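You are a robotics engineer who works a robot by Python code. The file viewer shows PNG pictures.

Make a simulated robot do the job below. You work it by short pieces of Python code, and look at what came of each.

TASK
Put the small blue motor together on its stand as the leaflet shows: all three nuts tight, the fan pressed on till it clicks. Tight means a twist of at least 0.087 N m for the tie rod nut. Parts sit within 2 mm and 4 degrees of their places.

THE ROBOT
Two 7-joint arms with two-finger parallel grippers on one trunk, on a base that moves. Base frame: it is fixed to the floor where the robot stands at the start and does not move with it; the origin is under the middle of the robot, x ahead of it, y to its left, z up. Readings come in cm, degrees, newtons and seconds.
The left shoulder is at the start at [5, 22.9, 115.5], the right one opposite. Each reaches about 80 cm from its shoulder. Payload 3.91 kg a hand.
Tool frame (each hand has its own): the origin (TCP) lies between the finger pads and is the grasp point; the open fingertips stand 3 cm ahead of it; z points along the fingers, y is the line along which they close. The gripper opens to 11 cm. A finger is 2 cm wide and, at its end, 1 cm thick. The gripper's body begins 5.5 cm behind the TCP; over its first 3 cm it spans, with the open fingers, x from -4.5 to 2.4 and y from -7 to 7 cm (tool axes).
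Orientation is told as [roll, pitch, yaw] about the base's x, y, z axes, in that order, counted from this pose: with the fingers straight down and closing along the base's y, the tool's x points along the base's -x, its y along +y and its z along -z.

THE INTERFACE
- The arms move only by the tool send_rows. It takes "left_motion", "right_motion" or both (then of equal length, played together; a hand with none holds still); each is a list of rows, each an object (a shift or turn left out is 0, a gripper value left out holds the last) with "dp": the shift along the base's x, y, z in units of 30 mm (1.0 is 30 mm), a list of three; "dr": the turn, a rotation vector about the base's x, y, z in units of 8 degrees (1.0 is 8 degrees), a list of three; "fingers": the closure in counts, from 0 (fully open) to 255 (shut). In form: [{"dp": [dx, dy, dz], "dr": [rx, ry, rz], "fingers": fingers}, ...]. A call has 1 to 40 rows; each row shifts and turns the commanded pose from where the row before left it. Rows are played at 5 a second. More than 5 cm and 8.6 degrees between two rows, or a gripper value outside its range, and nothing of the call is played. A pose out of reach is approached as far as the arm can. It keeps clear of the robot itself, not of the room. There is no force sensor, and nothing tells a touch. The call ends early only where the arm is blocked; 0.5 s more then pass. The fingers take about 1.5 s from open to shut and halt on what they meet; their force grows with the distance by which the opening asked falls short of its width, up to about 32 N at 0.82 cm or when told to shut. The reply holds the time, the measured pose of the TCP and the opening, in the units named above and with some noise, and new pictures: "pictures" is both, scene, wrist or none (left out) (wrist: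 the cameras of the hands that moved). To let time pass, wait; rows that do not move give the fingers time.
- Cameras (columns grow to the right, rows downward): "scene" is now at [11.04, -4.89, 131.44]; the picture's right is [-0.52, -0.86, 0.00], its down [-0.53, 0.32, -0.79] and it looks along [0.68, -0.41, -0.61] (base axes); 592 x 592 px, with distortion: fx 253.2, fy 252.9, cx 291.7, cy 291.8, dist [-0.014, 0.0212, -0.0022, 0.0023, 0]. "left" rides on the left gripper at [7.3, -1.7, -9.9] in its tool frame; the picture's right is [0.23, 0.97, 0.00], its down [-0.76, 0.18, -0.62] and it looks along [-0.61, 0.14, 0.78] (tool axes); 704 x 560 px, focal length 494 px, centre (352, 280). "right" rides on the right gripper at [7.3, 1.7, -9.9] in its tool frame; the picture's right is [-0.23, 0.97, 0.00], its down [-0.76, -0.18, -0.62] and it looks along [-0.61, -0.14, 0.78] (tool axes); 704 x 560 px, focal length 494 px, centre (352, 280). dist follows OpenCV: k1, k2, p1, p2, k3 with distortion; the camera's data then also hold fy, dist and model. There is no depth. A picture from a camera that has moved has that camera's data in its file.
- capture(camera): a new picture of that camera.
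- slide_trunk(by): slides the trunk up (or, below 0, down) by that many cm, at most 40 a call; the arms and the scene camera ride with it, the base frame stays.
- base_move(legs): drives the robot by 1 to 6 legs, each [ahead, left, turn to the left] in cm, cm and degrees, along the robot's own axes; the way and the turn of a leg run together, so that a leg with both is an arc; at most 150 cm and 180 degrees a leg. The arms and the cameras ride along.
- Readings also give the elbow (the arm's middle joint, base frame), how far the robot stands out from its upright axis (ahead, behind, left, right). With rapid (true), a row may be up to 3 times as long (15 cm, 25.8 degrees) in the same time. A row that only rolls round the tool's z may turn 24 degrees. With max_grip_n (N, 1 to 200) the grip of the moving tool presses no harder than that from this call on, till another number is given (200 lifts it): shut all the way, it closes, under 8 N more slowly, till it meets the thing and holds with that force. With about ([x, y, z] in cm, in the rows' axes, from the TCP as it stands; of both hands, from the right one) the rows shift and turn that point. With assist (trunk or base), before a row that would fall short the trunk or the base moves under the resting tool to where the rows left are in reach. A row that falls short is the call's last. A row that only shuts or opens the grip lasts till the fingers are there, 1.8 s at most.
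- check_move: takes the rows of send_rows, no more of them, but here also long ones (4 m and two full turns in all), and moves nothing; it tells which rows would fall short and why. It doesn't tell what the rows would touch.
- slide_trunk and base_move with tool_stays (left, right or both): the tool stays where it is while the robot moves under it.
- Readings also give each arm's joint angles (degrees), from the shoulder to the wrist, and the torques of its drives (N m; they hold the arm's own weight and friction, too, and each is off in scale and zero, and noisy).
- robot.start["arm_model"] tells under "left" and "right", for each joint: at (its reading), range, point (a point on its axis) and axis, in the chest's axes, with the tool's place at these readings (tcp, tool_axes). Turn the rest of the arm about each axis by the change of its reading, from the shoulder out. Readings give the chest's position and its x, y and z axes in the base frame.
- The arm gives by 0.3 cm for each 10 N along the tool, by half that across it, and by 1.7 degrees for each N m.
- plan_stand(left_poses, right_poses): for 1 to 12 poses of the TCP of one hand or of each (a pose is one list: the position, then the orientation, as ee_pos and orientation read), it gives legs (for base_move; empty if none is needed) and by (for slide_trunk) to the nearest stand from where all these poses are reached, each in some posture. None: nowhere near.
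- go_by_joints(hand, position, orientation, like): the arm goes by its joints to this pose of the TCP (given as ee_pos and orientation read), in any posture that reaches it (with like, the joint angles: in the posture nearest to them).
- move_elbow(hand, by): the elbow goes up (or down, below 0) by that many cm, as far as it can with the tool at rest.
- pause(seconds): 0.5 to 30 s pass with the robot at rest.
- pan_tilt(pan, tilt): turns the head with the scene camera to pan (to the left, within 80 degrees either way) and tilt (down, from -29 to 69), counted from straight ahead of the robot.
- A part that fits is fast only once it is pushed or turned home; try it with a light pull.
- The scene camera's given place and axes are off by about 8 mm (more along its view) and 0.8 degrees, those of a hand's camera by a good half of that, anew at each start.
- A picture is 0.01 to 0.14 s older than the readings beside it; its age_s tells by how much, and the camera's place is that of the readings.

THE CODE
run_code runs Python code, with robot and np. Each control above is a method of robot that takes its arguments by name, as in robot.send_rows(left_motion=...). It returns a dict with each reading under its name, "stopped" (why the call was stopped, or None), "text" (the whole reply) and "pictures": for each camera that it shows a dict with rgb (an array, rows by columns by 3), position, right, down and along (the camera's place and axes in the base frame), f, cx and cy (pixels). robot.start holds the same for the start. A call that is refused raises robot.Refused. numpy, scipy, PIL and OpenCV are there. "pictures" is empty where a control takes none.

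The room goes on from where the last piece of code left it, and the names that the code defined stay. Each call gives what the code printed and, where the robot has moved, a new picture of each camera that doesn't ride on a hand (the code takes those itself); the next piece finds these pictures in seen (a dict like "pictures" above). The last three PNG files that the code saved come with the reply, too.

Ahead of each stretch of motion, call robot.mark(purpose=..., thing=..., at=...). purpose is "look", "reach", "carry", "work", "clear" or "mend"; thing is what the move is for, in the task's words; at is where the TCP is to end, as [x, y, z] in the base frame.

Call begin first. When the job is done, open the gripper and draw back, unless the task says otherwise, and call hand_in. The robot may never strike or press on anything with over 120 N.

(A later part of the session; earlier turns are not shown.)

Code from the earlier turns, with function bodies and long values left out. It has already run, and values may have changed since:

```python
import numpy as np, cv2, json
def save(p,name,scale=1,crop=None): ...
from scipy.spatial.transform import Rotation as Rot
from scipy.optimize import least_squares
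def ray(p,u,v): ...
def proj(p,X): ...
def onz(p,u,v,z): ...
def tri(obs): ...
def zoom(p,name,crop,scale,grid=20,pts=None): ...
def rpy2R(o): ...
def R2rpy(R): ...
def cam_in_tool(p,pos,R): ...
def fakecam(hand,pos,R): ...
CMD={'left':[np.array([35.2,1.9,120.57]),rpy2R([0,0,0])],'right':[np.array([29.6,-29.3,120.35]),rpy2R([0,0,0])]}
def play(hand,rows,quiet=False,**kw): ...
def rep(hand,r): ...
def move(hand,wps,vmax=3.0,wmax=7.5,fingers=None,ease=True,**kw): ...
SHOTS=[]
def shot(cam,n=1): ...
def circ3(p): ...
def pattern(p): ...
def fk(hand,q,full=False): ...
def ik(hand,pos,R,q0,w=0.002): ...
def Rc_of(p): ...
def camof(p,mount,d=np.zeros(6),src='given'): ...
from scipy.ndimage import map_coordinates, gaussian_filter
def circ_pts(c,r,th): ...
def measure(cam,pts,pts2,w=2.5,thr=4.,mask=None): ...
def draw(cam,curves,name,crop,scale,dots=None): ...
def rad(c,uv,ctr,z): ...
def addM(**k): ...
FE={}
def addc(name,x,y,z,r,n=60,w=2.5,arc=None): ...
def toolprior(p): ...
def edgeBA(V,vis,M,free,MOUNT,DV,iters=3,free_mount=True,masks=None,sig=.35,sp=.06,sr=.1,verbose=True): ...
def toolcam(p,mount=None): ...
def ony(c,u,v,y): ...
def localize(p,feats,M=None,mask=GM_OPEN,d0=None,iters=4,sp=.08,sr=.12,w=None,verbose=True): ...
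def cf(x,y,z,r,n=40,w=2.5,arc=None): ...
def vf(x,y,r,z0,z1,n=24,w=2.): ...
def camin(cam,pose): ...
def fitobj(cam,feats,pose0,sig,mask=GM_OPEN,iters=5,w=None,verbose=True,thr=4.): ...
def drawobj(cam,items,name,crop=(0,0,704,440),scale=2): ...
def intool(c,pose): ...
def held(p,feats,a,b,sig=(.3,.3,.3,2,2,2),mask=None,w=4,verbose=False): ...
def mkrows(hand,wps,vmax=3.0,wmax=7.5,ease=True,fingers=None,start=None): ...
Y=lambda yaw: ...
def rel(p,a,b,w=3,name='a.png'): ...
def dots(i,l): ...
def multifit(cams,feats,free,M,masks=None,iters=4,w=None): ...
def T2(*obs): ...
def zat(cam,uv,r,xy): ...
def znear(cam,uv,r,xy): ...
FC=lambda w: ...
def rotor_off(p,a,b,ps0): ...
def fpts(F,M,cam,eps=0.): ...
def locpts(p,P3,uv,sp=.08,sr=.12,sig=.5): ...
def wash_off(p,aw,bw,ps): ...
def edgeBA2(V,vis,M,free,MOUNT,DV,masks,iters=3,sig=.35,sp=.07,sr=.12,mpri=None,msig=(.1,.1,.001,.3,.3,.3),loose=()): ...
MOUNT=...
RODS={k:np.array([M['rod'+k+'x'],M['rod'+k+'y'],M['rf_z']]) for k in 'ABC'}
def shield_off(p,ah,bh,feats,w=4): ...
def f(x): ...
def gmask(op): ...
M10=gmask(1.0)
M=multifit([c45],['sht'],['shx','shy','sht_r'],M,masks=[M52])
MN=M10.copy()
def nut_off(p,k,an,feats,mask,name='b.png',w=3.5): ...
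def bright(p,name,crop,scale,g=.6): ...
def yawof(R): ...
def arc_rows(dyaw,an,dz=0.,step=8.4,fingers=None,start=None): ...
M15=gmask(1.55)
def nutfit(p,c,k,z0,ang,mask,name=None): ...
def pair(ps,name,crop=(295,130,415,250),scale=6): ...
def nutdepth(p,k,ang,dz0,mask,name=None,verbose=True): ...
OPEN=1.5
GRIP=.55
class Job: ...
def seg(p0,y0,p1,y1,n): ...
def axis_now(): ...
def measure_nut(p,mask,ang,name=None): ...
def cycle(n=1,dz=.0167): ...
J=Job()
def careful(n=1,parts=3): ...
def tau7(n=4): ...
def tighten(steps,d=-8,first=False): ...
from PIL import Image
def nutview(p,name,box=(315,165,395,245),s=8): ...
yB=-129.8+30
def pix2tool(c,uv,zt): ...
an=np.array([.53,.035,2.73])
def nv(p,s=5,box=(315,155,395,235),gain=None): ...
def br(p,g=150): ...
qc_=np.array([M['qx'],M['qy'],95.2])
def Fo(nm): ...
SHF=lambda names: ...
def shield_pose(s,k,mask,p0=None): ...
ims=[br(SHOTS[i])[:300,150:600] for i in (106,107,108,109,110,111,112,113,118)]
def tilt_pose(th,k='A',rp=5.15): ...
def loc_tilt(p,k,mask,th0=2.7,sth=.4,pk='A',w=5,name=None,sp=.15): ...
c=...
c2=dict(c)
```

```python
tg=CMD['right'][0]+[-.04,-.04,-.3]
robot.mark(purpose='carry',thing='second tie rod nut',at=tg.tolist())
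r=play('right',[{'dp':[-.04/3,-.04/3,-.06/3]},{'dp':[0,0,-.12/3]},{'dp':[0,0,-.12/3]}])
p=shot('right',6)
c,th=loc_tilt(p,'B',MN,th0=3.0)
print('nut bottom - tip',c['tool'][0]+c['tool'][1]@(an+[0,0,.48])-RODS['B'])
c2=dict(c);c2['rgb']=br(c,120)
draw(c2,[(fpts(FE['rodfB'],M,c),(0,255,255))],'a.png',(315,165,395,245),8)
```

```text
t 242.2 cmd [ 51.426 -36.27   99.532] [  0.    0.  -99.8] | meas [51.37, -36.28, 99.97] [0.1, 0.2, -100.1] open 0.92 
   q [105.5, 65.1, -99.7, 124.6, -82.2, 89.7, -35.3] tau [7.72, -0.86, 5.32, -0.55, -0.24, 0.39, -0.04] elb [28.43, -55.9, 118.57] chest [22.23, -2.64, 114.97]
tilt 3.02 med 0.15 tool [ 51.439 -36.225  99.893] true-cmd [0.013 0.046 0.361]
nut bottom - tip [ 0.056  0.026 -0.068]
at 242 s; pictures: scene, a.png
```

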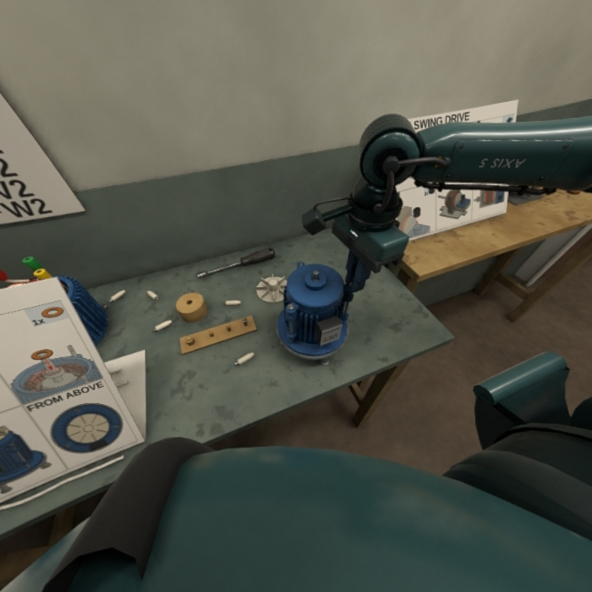

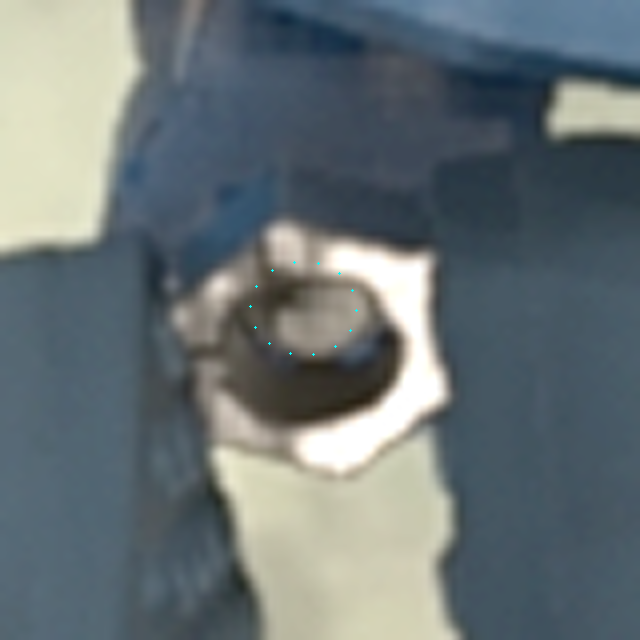

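```python
J.k='B';J.an=an.copy();J.y=yB
p0=axis_now();print(p0)
e=p0+[.02,0,-.1]
robot.mark(purpose='work',thing='second tie rod nut',at=(e-Y(yB-60)@an).tolist())
r=play('right',seg(p0,yB,e,yB-60,8));J.y=yB-60
p=shot('right',6)
c,th=loc_tilt(p,'B',MN,th0=3.0)
print('nut bottom - tip',c['tool'][0]+c['tool'][1]@(an+[0,0,.48])-RODS['B'])
print(nutdepth(p,'B',(J.y+90)%60,.28,M10,'a.png'))
nutview(p,'b.png');
```

```text
[ 51.551 -35.754  96.802]
t 244.2 cmd [ 51.061 -35.904  99.432] [   0.     0.  -159.8] | meas [51.08, -35.96, 99.93] [-0.1, 0.2, -160.3] open 0.92 
   q [107.4, 65.0, -102.0, 125.6, -81.7, 88.7, 25.7] tau [6.94, -2.31, 4.78, -0.29, 0.03, 0.24, 0.08] elb [28.59, -56.31, 119.11] chest [22.23, -2.49, 115.29]
tilt 3.02 med 0.25 tool [ 51.124 -35.919  99.883] true-cmd [ 0.063 -0.015  0.452]
nut bottom - tip [ 0.121 -0.037 -0.077]
nut top over tip 0.313 angle 45.1 med 0.35 in tool [0.643 0.078 2.519]
(array([ 51.637, -35.737,   0.313,  45.115]), array([0.643, 0.078, 2.519]))
at 244 s; pictures: scene, a.png, b.png
```

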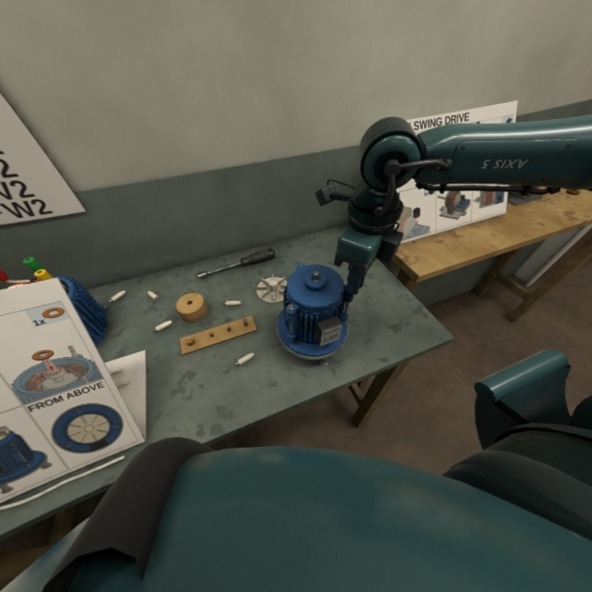

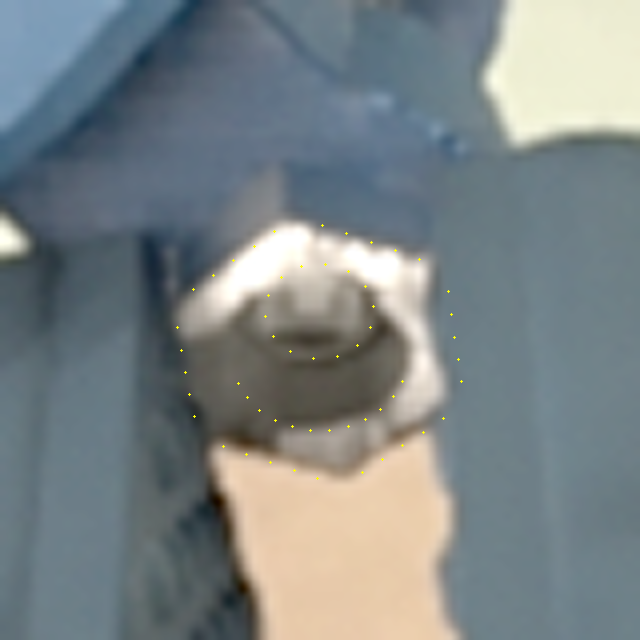

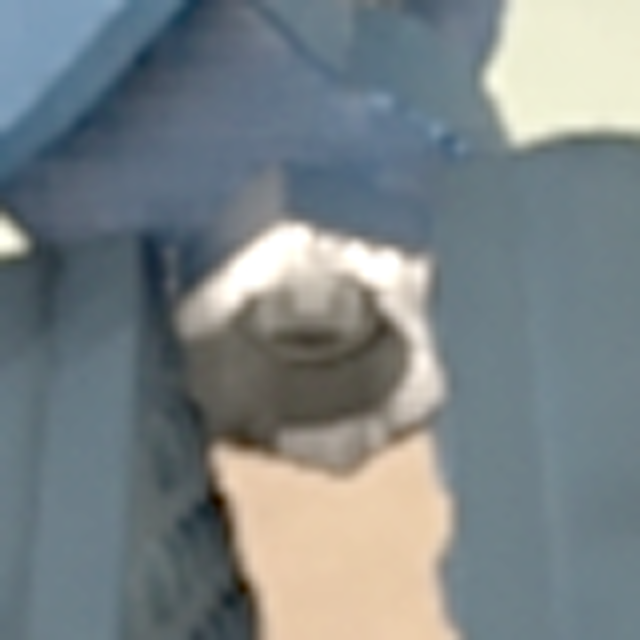

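```python
robot.mark(purpose='clear',thing='second tie rod nut',at=(CMD['right'][0]+[-.05,0,.15]).tolist())
r=play('right',[{'dp':[-.05/3,0.01/3,.14/3]},{'fingers':FC(1.3)}])
p=shot('right',6)
c,th=loc_tilt(p,'B',gmask(1.3),th0=3.0)
print(nutdepth(p,'B',(J.y+90)%60,.25,gmask(1.3),'a.png'))
nutview(p,'b.png');
```

```text
t 245.2 cmd [ 51.011 -35.894  99.572] [   0.     0.  -159.8] | meas [50.96, -36.03, 100.02] [-0.2, 0.1, -159.9] open 1.31 
   q [107.4, 65.1, -101.9, 125.8, -81.6, 88.9, 25.3] tau [8.22, -1.56, 5.8, -0.65, -0.04, -0.11, -0.02] elb [28.55, -55.78, 118.78] chest [22.23, -2.52, 115.29]
tilt 2.57 med 0.23 tool [ 51.016 -35.927  99.98 ] true-cmd [ 0.005 -0.033  0.408]
nut top over tip 0.215 angle 49.1 med 0.31 in tool [0.705 0.057 2.794]
(array([ 51.578, -35.697,   0.215,  49.122]), array([0.705, 0.057, 2.794]))
at 245 s; pictures: scene, a.png, b.png
```

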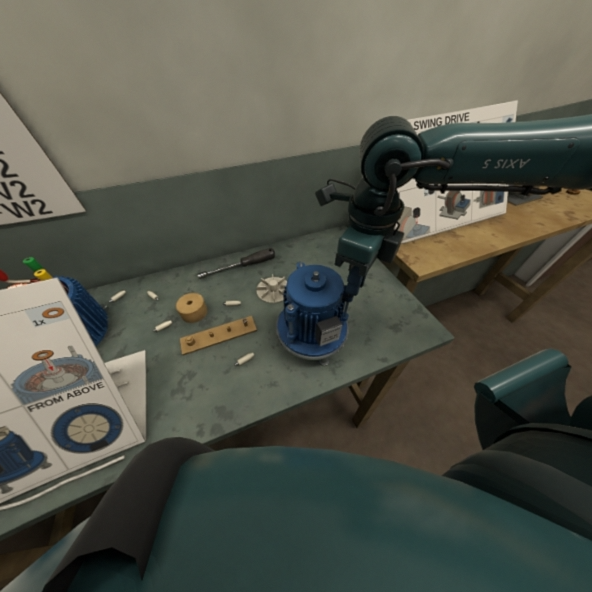

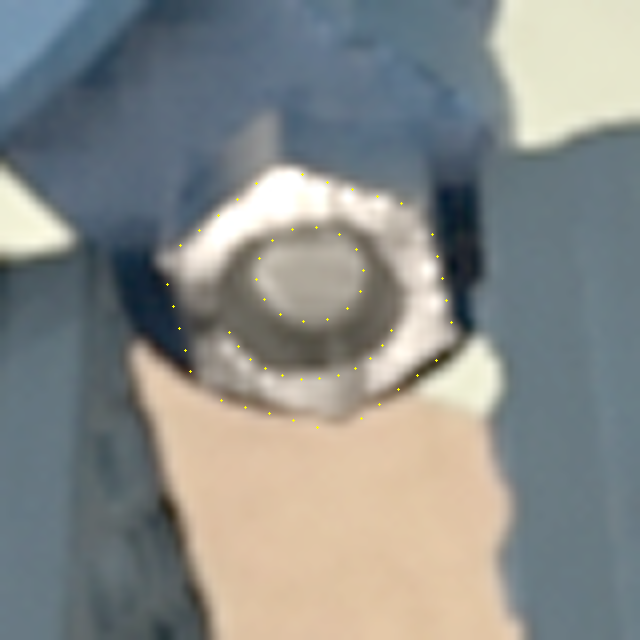

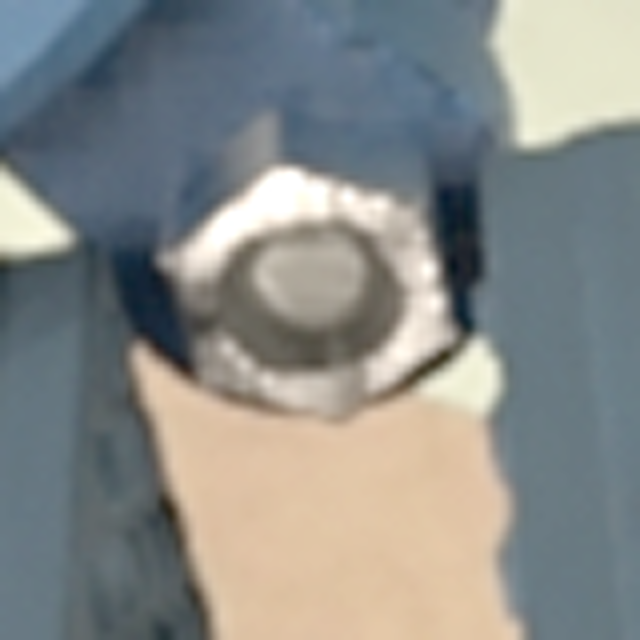

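```python
pc=CMD['right'][0].copy()
J.k='A';J.an=np.array([.4,.025,2.9]);J.h=-.29;yA=-280.
tA=np.array([54.457,-24.438,96.35])-Y(yA)@J.an
robot.mark(purpose='clear',thing='second tie rod nut',at=(pc+[0,0,2.4]).tolist())
play('right',[{'dp':[0,0,.7/3],'fingers':FC(1.5)},{'dp':[0,0,1.7/3]}],quiet=True)
robot.mark(purpose='mend',thing='first tie rod nut (cocked end shield)',at=tA.tolist())
r=move('right',[([50.8,-33,103.6],Y(-190)),([51.5,-28,103.6],Y(-232)),(tA+[-.3,0,3.2],Y(-272)),(tA+[0,0,1.2],Y(yA))],vmax=3,wmax=8.3);J.y=yA
p=shot('right',5)
c,th=loc_tilt(p,'A',M15,th0=3.0)
it_=c['tool'][1].T@(RODS['A']+[0,0,-.29]-c['tool'][0]);print(it_)
c2=dict(c);c2['rgb']=br(c,120)
draw(c2,[(fpts(FE['rodfA'],M,c),(0,255,255))],'a.png',(305,135,405,235),7)
Image.fromarray(br(p)).save('b.png')
```

```text
t 249.8 cmd [ 54.551 -24.048 100.45 ] [ 0.  0. 80.] | meas [54.4, -24.09, 100.8] [0.2, -0.2, 79.9] open 1.52 
   q [114.7, 39.9, -107.6, 121.2, -74.2, 79.4, 162.7] tau [10.41, -0.75, 5.81, -1.11, -0.05, -0.06, -0.04] elb [39.05, -49.46, 124.63] chest [22.25, -2.64, 114.82]
tilt 2.64 med 0.31 tool [ 54.466 -24.204 100.756] true-cmd [-0.085 -0.156  0.306]
[ 0.322 -0.09   4.294]
at 250 s; pictures: scene, a.png, b.png
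```

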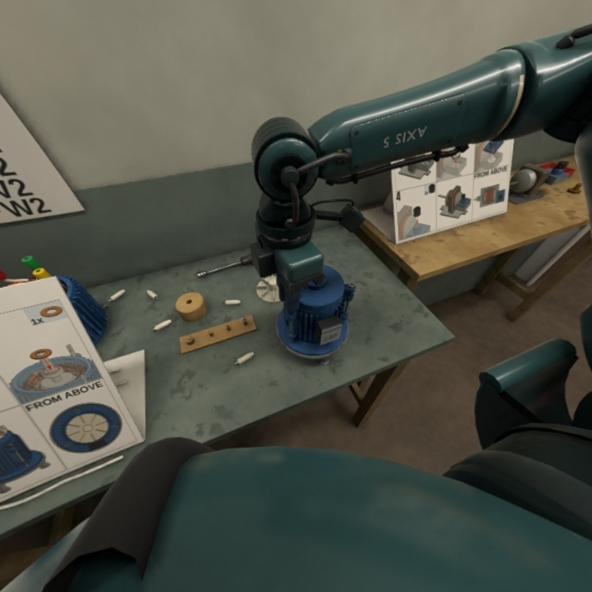

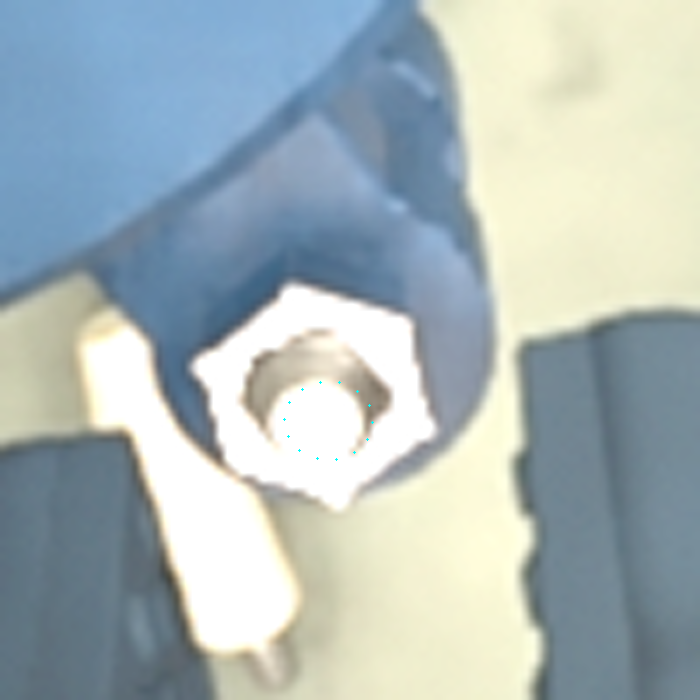

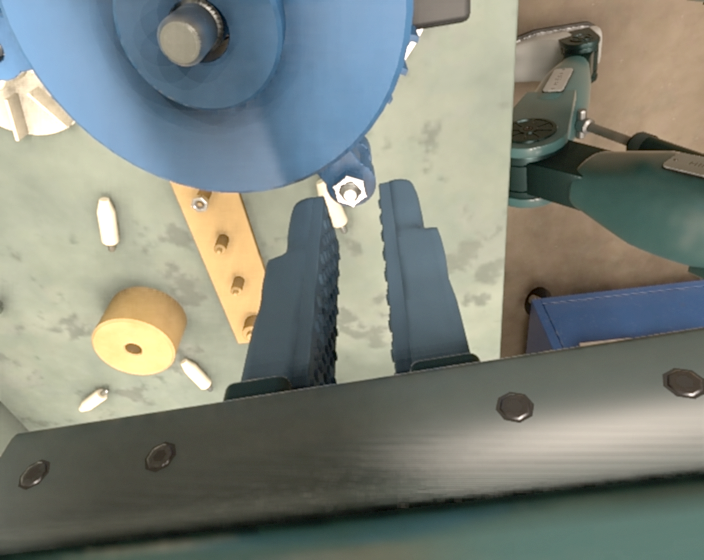

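```python
tg=CMD['right'][0]+[.11,.04,-1.27]
robot.mark(purpose='mend',thing='first tie rod nut (cocked end shield)',at=tg.tolist())
r=move('right',[(tg,None)],vmax=.6,ease=False)
p=shot('right',4);print(measure_nut(p,M15,50.4,'a.png'))
c,th=loc_tilt(p,'A',M15,th0=3.0)
it_=c['tool'][1].T@(RODS['A']+[0,0,-.29]-c['tool'][0]);print(it_,axis_now())
```

```text
t 250.8 cmd [ 54.661 -24.008  99.18 ] [ 0.  0. 80.] | meas [54.5, -24.2, 99.58] [0.1, -0.1, 80.2] open 1.52 
   q [113.3, 39.5, -108.5, 121.3, -76.0, 78.3, 162.9] tau [9.81, -1.24, 5.49, -1.23, -0.1, -0.11, 0.04] elb [39.53, -49.43, 123.99] chest [22.24, -2.64, 114.82]
(np.float64(-0.30460218417434387), np.float64(53.058163647754654), array([0.503, 0.02 , 2.894]))
tilt 2.66 med 0.27 tool [ 54.592 -24.159  99.576] true-cmd [-0.069 -0.15   0.396]
[0.39  0.038 3.114] [ 54.567 -24.398  96.28 ]
at 251 s; pictures: scene, a.png
```

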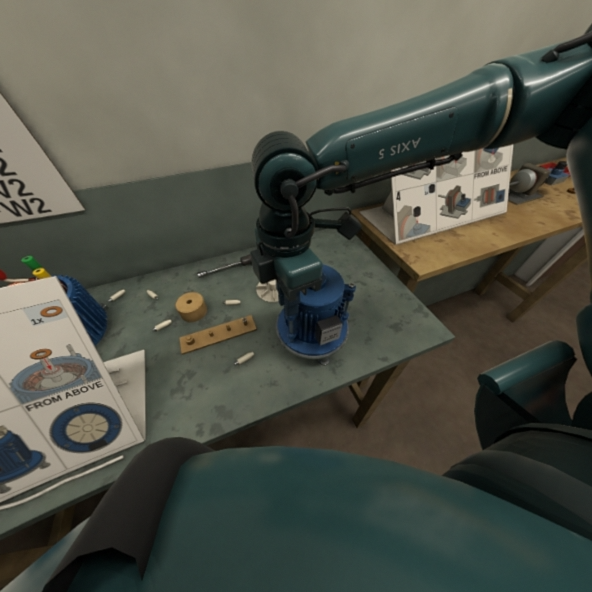

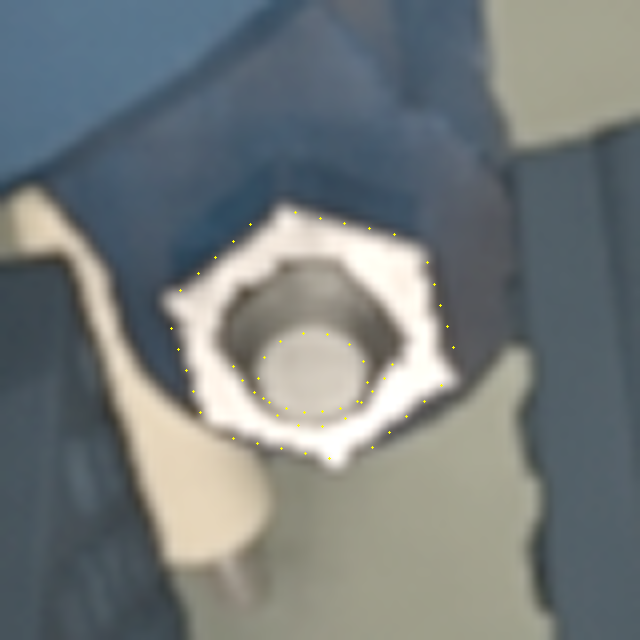

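```python
J.an=np.array([.45,.025,2.9]);p0=axis_now();p1=p0+[0,0,-.08];e=np.array([54.52,-24.46,p1[2]+.03])
robot.mark(purpose='mend',thing='first tie rod nut (cocked end shield)',at=(e-Y(-225.5)@J.an).tolist())
rows=seg(p0,yA,p1,yA,1)+[{'fingers':255}]+seg(p1,yA,e,-225.5,8)
r=play('right',rows);J.y=-225.5
p=shot('right',4);print(measure_nut(p,M10,(J.y+90)%60,'a.png'),(J.y+90)%60)
c,th=loc_tilt(p,'A',M10,th0=2.0,sth=1.)
nutview(p,'b.png');
```

```text
t 253.4 cmd [ 54.222 -24.122  99.13 ] [  0.    0.  134.5] | meas [54.23, -24.25, 99.44] [-0.2, 0.0, 134.3] open 0.93 
   q [109.6, 41.0, -104.8, 122.6, -78.6, 80.6, 109.9] tau [9.41, -0.35, 5.73, 0.07, 0.49, 0.23, -0.03] elb [39.55, -50.44, 122.97] chest [22.27, -2.66, 114.97]
(np.float64(-0.25397767938335436), np.float64(43.199342363206576), array([0.472, 0.035, 2.814])) 44.5
tilt 2.77 med 0.33 tool [ 54.316 -24.233  99.478] true-cmd [ 0.093 -0.111  0.348]
at 253 s; pictures: scene, a.png, b.png
```

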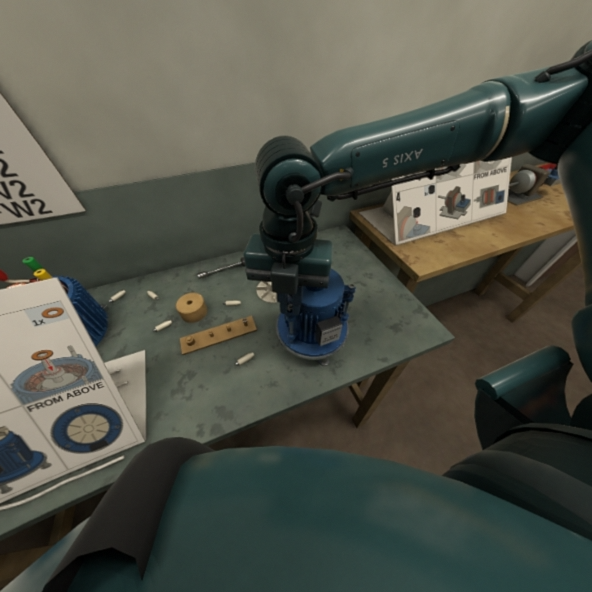

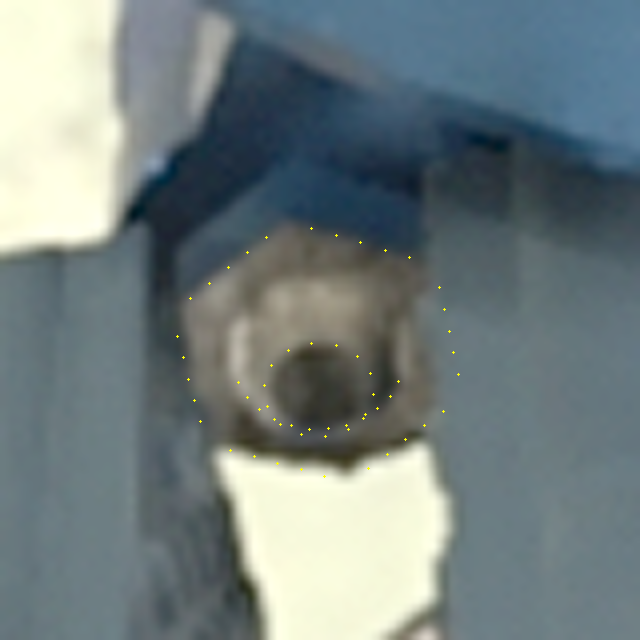

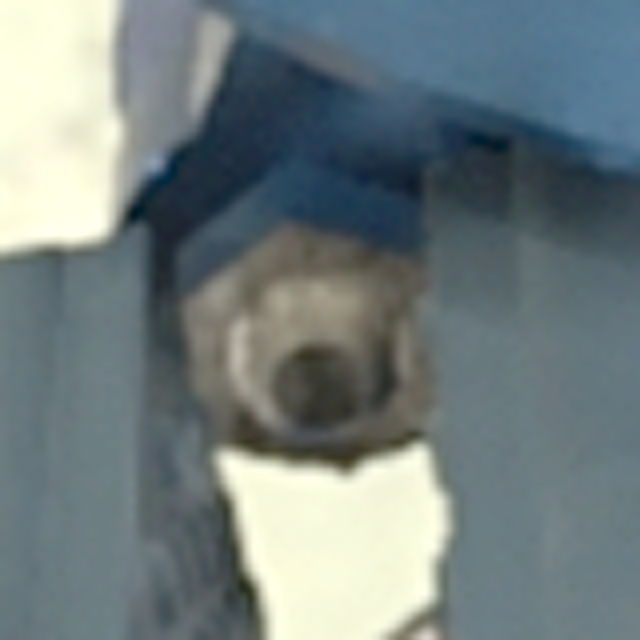

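```python
def unscrew(xs,xe,z,ya=-286.,yb=-226.):
    p0=axis_now()
    r=play('right',[{'fingers':FC(1.4)}]+seg(p0,J.y,np.r_[xs,z],ya,4),quiet=True,rapid=True)
    p=shot('right',3);print('start',measure_nut(p,M15,(ya+90)%60,'a.png'));c,th=loc_tilt(p,'A',M15,th0=1.5,sth=1.5)
    r=play('right',[{'fingers':FC(GRIP)}]+seg(axis_now(),ya,np.r_[xe,z+.017],yb,4),quiet=True,rapid=True);J.y=yb
    print(r['right_opening'],r['right_joint torques'])
    p=shot('right',3);print('end',measure_nut(p,M10,(yb+90)%60,'b.png'));c,th=loc_tilt(p,'A',M10,th0=1.5,sth=1.5)
    return p
J.an=np.array([.53,.025,2.9]);J.h=-.27
robot.mark(purpose='mend',thing='first tie rod nut (cocked end shield)',at=(np.array([54.5,-24.46,96.32])-Y(-226)@J.an).tolist())
p=unscrew([54.50,-24.43],[54.49,-24.46],96.30)
```

```text
start (np.float64(-0.24323603250696885), np.float64(42.4529725529014), array([0.557, 0.005, 2.816]))
tilt 2.13 med 0.23 tool [ 54.6   -24.083  99.539] true-cmd [-0.071 -0.156  0.339]
0.92 [9.61, -0.2, 5.24, 0.06, 0.43, 0.64, -0.02]
end (np.float64(-0.21869592968081653), np.float64(49.009567301474185), array([ 0.507, -0.164,  2.803]))
tilt 1.79 med 0.33 tool [ 54.229 -24.163  99.544] true-cmd [ 0.09  -0.102  0.327]
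at 257 s; pictures: scene, a.png, b.png
```

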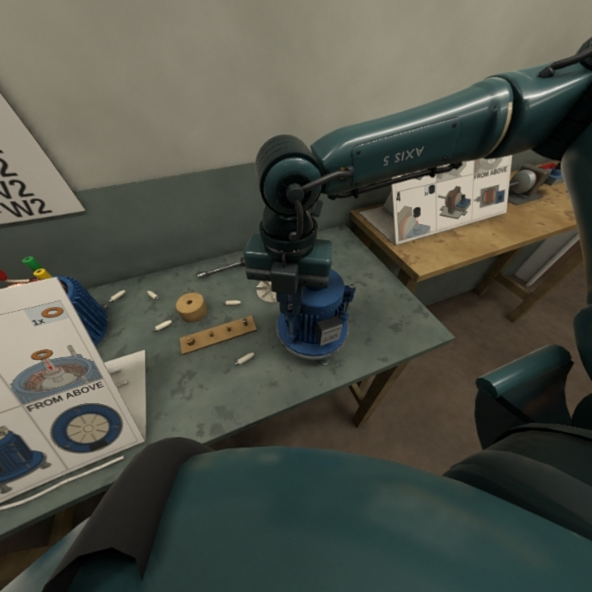

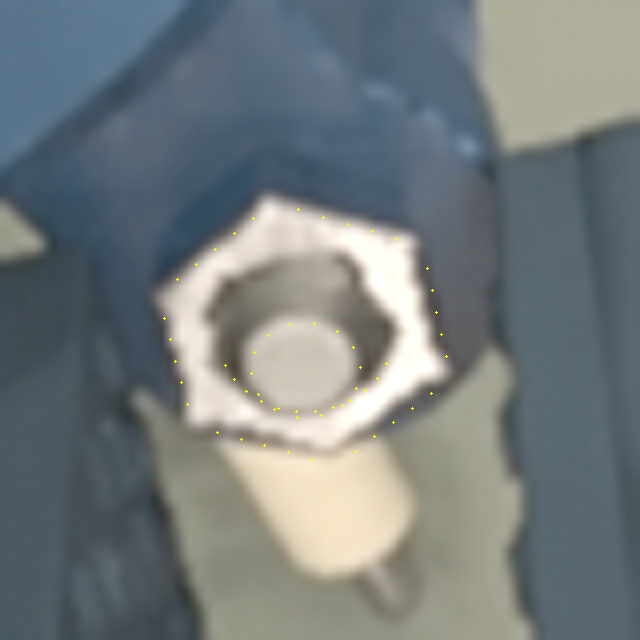

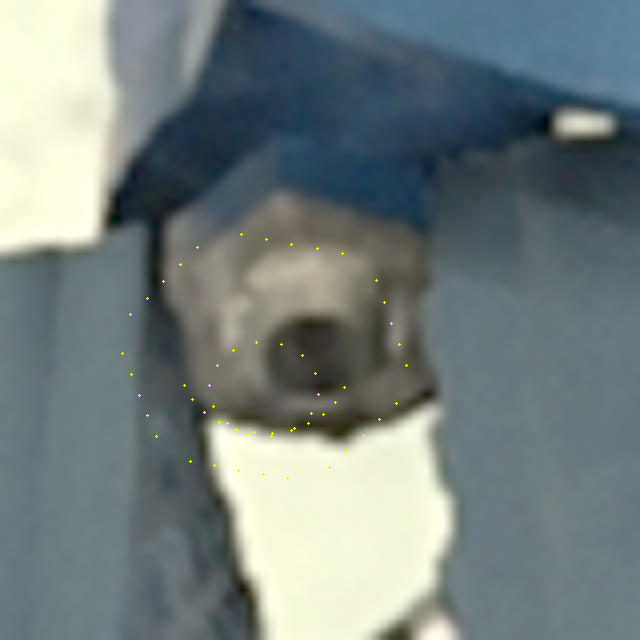

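```python
for i in (101,103,104,106,108): print(i,end=' ');loc_tilt(SHOTS[i],'A',M15,th0=.5,sth=1.5)
robot.mark(purpose='mend',thing='first tie rod nut (cocked end shield)',at=(np.array([54.52,-24.5,96.35])-Y(-226)@J.an).tolist())
p=unscrew([54.50,-24.44],[54.51,-24.50],96.33)
loc_tilt(p,'A',M10,th0=.5,sth=1.5);
```

```text
101 tilt -0.03 med 0.20 tool [ 54.559 -24.104  99.594] true-cmd [-0.016 -0.169  0.194]
103 tilt -0.03 med 0.22 tool [ 54.585 -24.029  99.589] true-cmd [ 0.01  -0.093  0.206]
104 tilt 0.29 med 0.37 tool [ 54.211 -24.152  99.655] true-cmd [ 0.084 -0.03   0.272]
106 tilt 0.78 med 0.32 tool [ 54.251 -24.155  99.66 ] true-cmd [ 0.132 -0.036  0.29 ]
108 tilt 0.80 med 0.38 tool [ 54.205 -24.169  99.652] true-cmd [ 0.096 -0.057  0.282]
start (np.float64(-0.263369660445537), np.float64(35.49394362508496), array([0.477, 0.022, 2.867]))
tilt 0.95 med 0.22 tool [ 54.643 -24.156  99.505] true-cmd [-0.027 -0.218  0.275]
0.98 [10.7, 0.01, 5.33, -0.54, 0.04, 0.48, -0.02]
end (np.float64(-0.23647403864483874), np.float64(43.73447998705698), array([0.477, 0.028, 2.891]))
tilt 0.83 med 0.31 tool [ 54.299 -24.204  99.535] true-cmd [ 0.139 -0.103  0.288]
tilt 0.81 med 0.31 tool [ 54.299 -24.205  99.534] true-cmd [ 0.139 -0.103  0.287]
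at 260 s; pictures: scene, a.png, b.png
```

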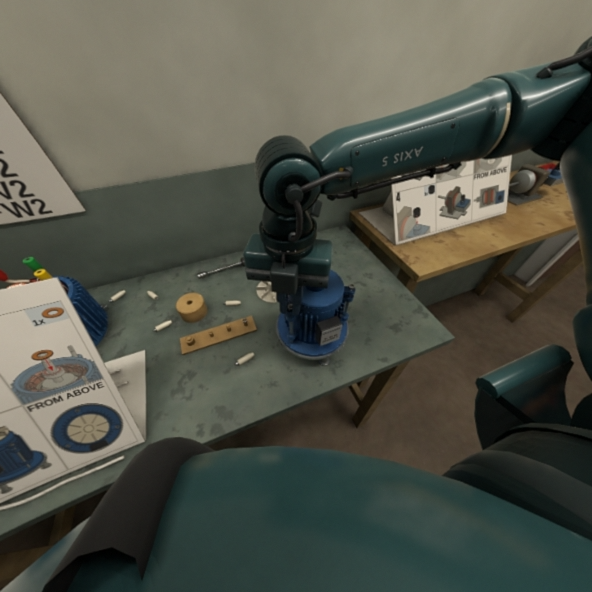

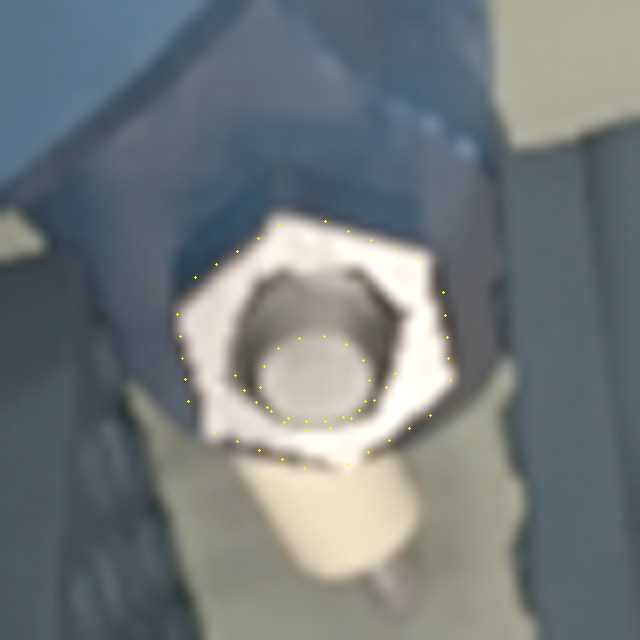

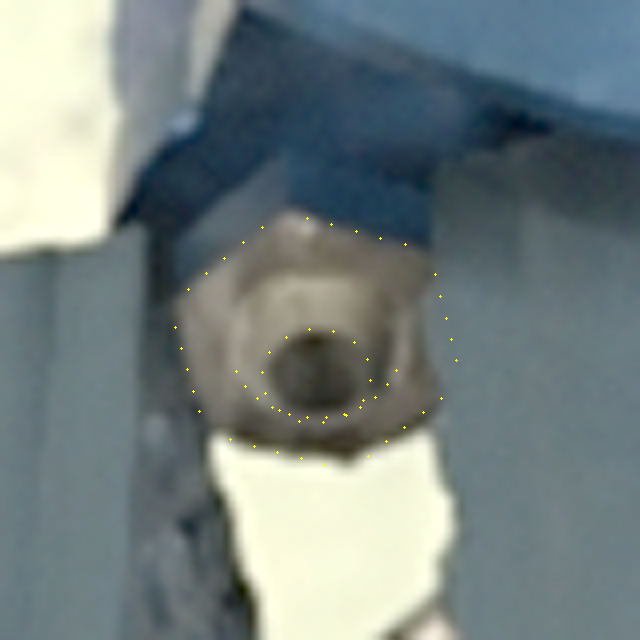

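```python
pc=CMD['right'][0].copy()
J.k='B';J.an=np.array([.5,.025,2.9]);J.h=.215;J.y0=-100.;J.y1=-160.
tB=np.array([51.55,-35.76,96.68])-Y(J.y0)@J.an
robot.mark(purpose='clear',thing='first tie rod nut',at=(pc+[0,0,2.6]).tolist())
play('right',[{'fingers':FC(1.35)},{'dp':[0,0,.8/3]},{'dp':[0,0,1.8/3],'fingers':FC(1.5)}],quiet=True)
robot.mark(purpose='reach',thing='second tie rod nut',at=tB.tolist())
r=move('right',[([51.6,-27.5,103.5],Y(-195)),([50.6,-33,103.5],Y(-148)),(tB+[-.3,.3,3.0],Y(-108)),(tB+[0,0,1.2],Y(J.y0))],vmax=3,wmax=8.3);J.y=J.y0
p=shot('right',5)
c,th=loc_tilt(p,'B',M15,th0=0.,sth=1.5)
x,it_=nutdepth(p,'B',49,.2,M15,'a.png')
print(c['tool'][1].T@(RODS['B']+[.04,0,.2]-c['tool'][0]))
Image.fromarray(br(p)).save('b.png')
```

```text
t 265.2 cmd [ 51.439 -36.248 100.78 ] [   0.    0. -100.] | meas [51.3, -36.41, 100.95] [0.0, 0.2, -100.1] open 1.57 
   q [104.1, 65.2, -96.4, 124.6, -81.4, 91.9, -35.0] tau [8.67, -2.29, 5.94, -1.09, -0.05, -0.14, 0.08] elb [28.65, -56.06, 118.55] chest [22.26, -2.66, 115.22]
tilt 0.08 med 0.15 tool [ 51.275 -36.259 100.977] true-cmd [-0.164 -0.011  0.197]
nut top over tip 0.193 angle 56.5 med 0.27 in tool [0.648 0.224 3.861]
[0.571 0.191 4.025]
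at 265 s; pictures: scene, a.png, b.png
```

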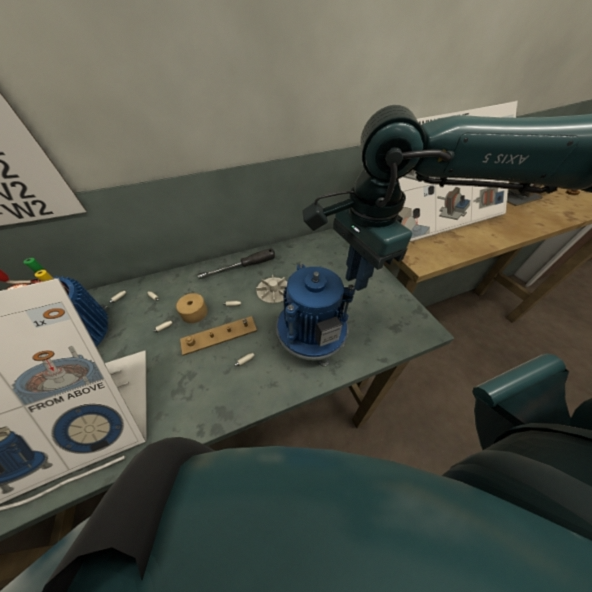

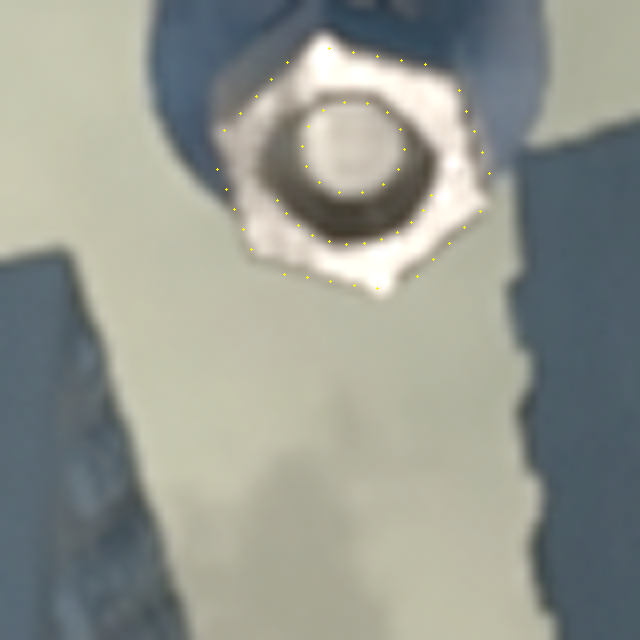

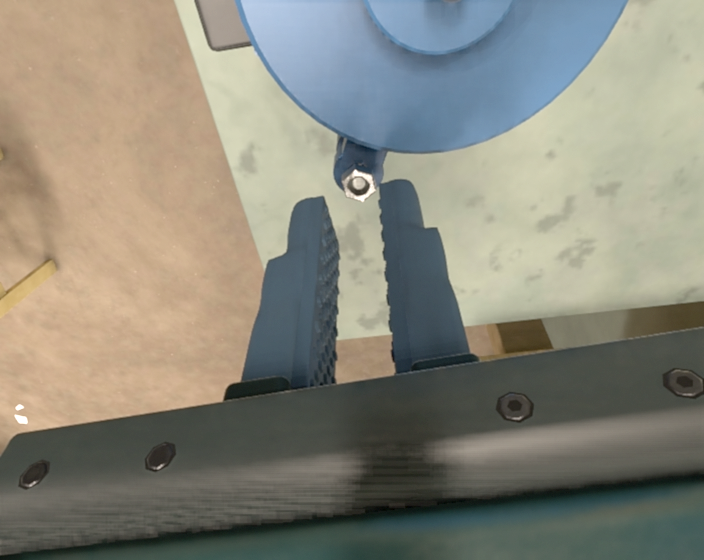

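```python
DZ=.3   # true minus commanded height over the stand
def mnut(p,mask,ang,name=None,h0=None):
    """nut in the tool frame, started from where it is expected"""
    h0=J.h if h0 is None else h0
    c=camof(p,MOUNT,toolprior(p));c['f32']=c['rgb'].astype(np.float32);tp,tR=c['tool']
    ztool=p['cmd'][0][2]+DZ-(96.752+h0)
    o=tp+tR@np.array([J.an[0],J.an[1],ztool]);zt_=o[2]-h0
    x=np.array([o[0],o[1],h0,ang])
    def feats(x): return [dict(kind='h',k=(x[0],x[1],zt_+x[2],.97,x[3]),n=5,w=1.6),cf(x[0],x[1],zt_+x[2],.325,12,1.4,'far'),cf(x[0],x[1],zt_,.203,14,1.3)]
    best=None;g=np.linalg.norm(np.stack([cv2.Sobel(c['f32'],cv2.CV_32F,1,0),cv2.Sobel(c['f32'],cv2.CV_32F,0,1)]),axis=(0,3));g=np.minimum(np.sqrt(g),11)*(mask==0)
    for dx in np.arange(-.18,.181,.03):
        for dy in np.arange(-.18,.181,.03):
            xx=x+[dx,dy,0,0];uv=proj(c,np.vstack([fpts(F,{},c) for F in feats(xx)]));s=map_coordinates(g,[uv[:,1],uv[:,0]],order=1).sum()*(1-2*(dx*dx+dy*dy))
            if best is None or s>best[0]: best=(s,xx)
    x=best[1]
    for it in range(5):
        data=[]
        for i,F in enumerate(feats(x)):
            q,n,ok=measure(c,fpts(F,{},c),fpts(F,{},c,.01),F['w'],thr=1.5,mask=mask)
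            if ok.any(): data.append((i,q[ok],n[ok],ok))
        def res(x): F=feats(x);return np.concatenate([((np.atleast_2d(proj(c,fpts(F[i],{},c)[ok]))-q)*n).sum(1) for i,q,n,ok in data])
        x=least_squares(lambda y:np.r_[(lambda r:np.sign(r)*np.sqrt(np.log1p(r*r)))(res(y)/.5),(y[2]-h0)/.3,(y[3]-ang)/15],x,x_scale=[.1,.1,.1,3]).x
    it_=tR.T@(np.r_[x[:2],zt_+x[2]]-tp)
    im=nv(p,5,(315,165,395,245),np.percentile(p['rgb'][165:240,320:390],97)).copy()
    for F in feats(x):
        for q in (np.atleast_2d(proj(c,fpts(F,{},c)))-[315,165]+.5)*5-.5: cv2.circle(im,(int(round(q[0])),int(round(q[1]))),1,(255,60,0),-1)
    VIEWS.append(im)
    return x[2],x[3]%60,it_
VIEWS=[]
def sheet(name='a.png',n=8,cols=4):
    v=VIEWS[-n:]
    while len(v)%cols: v=v+[v[0]*0]
    Image.fromarray(np.vstack([np.hstack(v[i:i+cols]) for i in range(0,len(v),cols)])).save(name)
lagof=lambda a,y:(a-y-90+30)%60-30
def cycle2(n=1,dz=.0167):
    for i in range(n):
        ze=max(J.zs-dz,J.zmin)
        r=play('right',[{'fingers':FC(GRIP)}]+seg(axis_now(),J.y0,np.r_[J.xe,ze],J.y1,4),quiet=True,rapid=True);J.y=J.y1
        op=r['right_opening'];t=r['right_joint torques'];J.zs=ze;J.h-=dz
        if op>1.02 or t[6]>.16:
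            pe=shot('right',3);he,ae,ie=mnut(pe,gmask(op),(J.y1+90)%60);print('resists: opening',op,t,'lag',lagof(ae,J.y1));return False
        r=play('right',[{'fingers':FC(OPEN)}]+seg(axis_now(),J.y1,np.r_[J.xs,J.zs],J.y0,4),quiet=True,rapid=True);J.y=J.y0
        p=shot('right',3);h,a_,it_=mnut(p,M15,(J.y0+90)%60);J.n+=1;err=it_-J.an
        print('%2d t %.0f open %.2f tau %s | h %.3f (count %.3f) lag %.1f | in tool %s'%(J.n,r['time'],op,t,h,J.h,lagof(a_,J.y0),it_.round(2)))
        J.xs=J.xs+.3*(Y(J.y0)@np.clip([err[0],err[1],0],-.15,.15))[:2]
    return True
tg=CMD['right'][0]+[.11,.02,0];J.h=.2;J.zs=96.752+J.h-.27;tg[2]=J.zs+2.9
robot.mark(purpose='reach',thing='second tie rod nut',at=tg.tolist())
r=move('right',[(tg,None)],vmax=.6,ease=False)
p=shot('right',4);print(mnut(p,M15,52),axis_now());sheet(n=1,cols=1)
```

```text
t 266.2 cmd [ 51.549 -36.228  99.582] [   0.    0. -100.] | meas [51.46, -36.29, 99.82] [0.0, 0.0, -100.3] open 1.57 
   q [102.6, 65.0, -97.1, 124.5, -83.1, 90.6, -34.8] tau [8.35, -1.25, 5.63, -0.75, -0.05, -0.12, -0.01] elb [28.76, -56.37, 118.42] chest [22.27, -2.66, 115.22]
(np.float64(0.1940796496518482), np.float64(49.124846626317186), array([ 0.473, -0.042,  2.936])) [ 51.66  -35.74   96.682]
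at 266 s; pictures: scene, a.png
```

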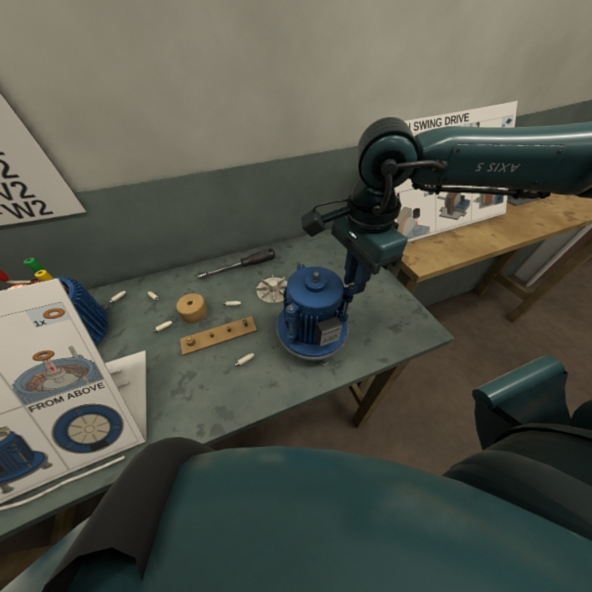

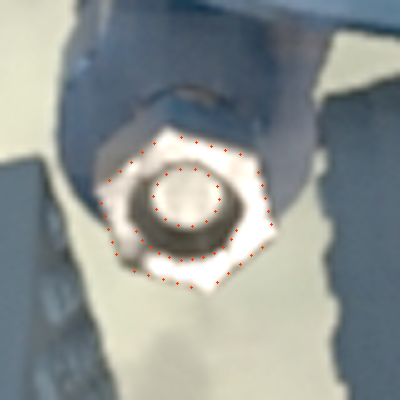

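```python
J.xs=np.array([51.58,-35.75]);J.xe=np.array([51.54,-35.71]);J.n=0;J.zmin=96.25;J.h=.195
robot.mark(purpose='work',thing='second tie rod nut',at=(np.r_[J.xs,J.zs-.1]-Y(J.y0)@J.an).tolist())
VIEWS.clear()
J.zs-=.06
ok=cycle2(1);J.zs+=.04
ok=ok and cycle2(4);sheet(n=5,cols=3)
```

```text
1 t 270 open 0.96 tau [8.17, -1.37, 6.0, -0.19, 0.2, 0.18, 0.04] | h 0.170 (count 0.178) lag -1.4 | in tool [0.55 0.03 2.88]
 2 t 273 open 0.92 tau [7.81, -1.23, 5.66, -0.5, 0.18, 0.1, -0.02] | h 0.131 (count 0.162) lag -1.3 | in tool [0.44 0.01 2.95]
 3 t 277 open 0.96 tau [10.96, -1.97, 7.59, -1.09, 0.01, 0.23, 0.01] | h 0.134 (count 0.145) lag 0.7 | in tool [0.47 0.03 2.93]
 4 t 281 open 0.95 tau [8.57, -1.36, 5.78, 0.17, 0.32, 0.03, 0.02] | h 0.129 (count 0.128) lag -0.3 | in tool [0.6  0.03 2.91]
 5 t 284 open 0.92 tau [7.88, -1.7, 5.87, 0.24, 0.34, 0.0, 0.06] | h 0.092 (count 0.112) lag 3.5 | in tool [0.55 0.1  2.93]
at 284 s; pictures: scene, a.png
```

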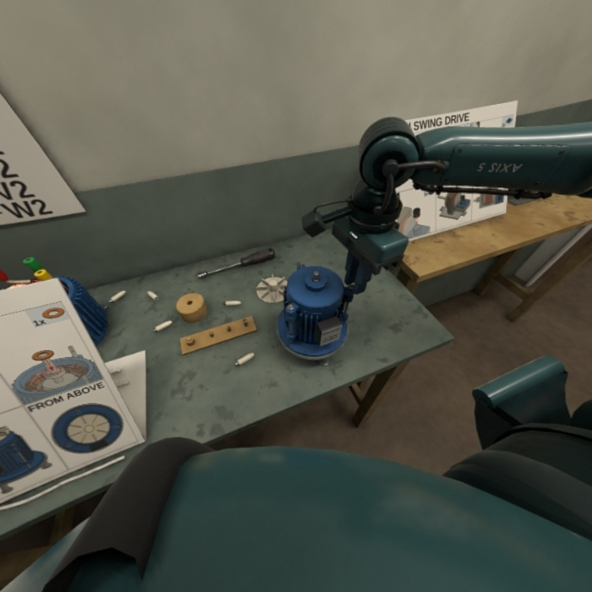

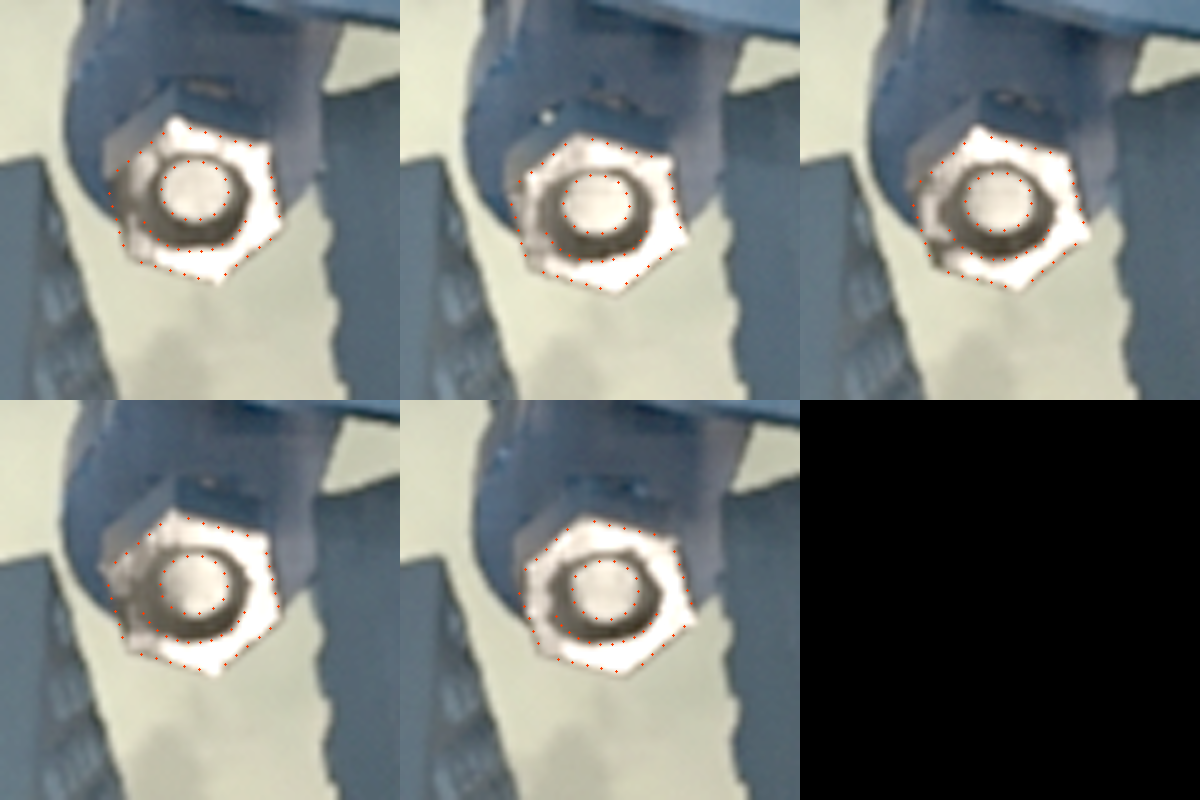

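```python
J.h=.1
robot.mark(purpose='work',thing='second tie rod nut',at=(np.r_[J.xs,J.zs-.17]-Y(J.y0)@J.an).tolist())
ok=cycle2(10);sheet(n=4,cols=4)
```

```text
6 t 287 open 0.94 tau [8.94, -1.21, 5.94, -0.3, 0.12, 0.12, 0.0] | h 0.085 (count 0.083) lag -0.5 | in tool [0.53 0.03 2.93]
 7 t 291 open 0.94 tau [7.82, -1.93, 5.46, -0.27, 0.36, 0.3, 0.04] | h 0.057 (count 0.067) lag -3.8 | in tool [0.59 0.01 2.94]
 8 t 294 open 0.94 tau [8.09, -1.82, 6.04, -0.48, -0.08, -0.13, 0.04] | h 0.039 (count 0.050) lag -2.7 | in tool [0.46 0.11 2.94]
 9 t 298 open 0.93 tau [7.76, -1.67, 5.57, 0.45, 0.56, 0.09, 0.03] | h 0.018 (count 0.033) lag -4.7 | in tool [0.45 0.01 2.94]
10 t 302 open 0.94 tau [8.38, -1.21, 5.23, 0.1, 0.37, 0.61, 0.05] | h 0.020 (count 0.017) lag -2.0 | in tool [0.53 0.03 2.92]
11 t 305 open 0.92 tau [8.19, -1.4, 5.46, 0.31, 0.56, 0.1, 0.04] | h -0.015 (count -0.000) lag -4.5 | in tool [0.5  0.09 2.94]
12 t 308 open 0.94 tau [8.16, -1.9, 5.28, -0.13, 0.42, 0.37, 0.04] | h -0.014 (count -0.017) lag 0.4 | in tool [ 0.59 -0.    2.92]
13 t 312 open 0.94 tau [8.05, -1.72, 5.84, -0.22, 0.11, 0.25, 0.04] | h -0.025 (count -0.034) lag -0.6 | in tool [0.58 0.   2.92]
14 t 315 open 0.96 tau [8.09, -2.02, 5.82, -0.94, 0.01, 0.02, 0.07] | h -0.064 (count -0.050) lag 4.2 | in tool [0.45 0.11 2.94]
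15 t 318 open 0.96 tau [7.76, -0.92, 5.27, 0.69, 0.68, 0.5, 0.06] | h -0.076 (count -0.067) lag -4.8 | in tool [ 0.52 -0.02  2.94]
at 318 s; pictures: scene, a.png
```

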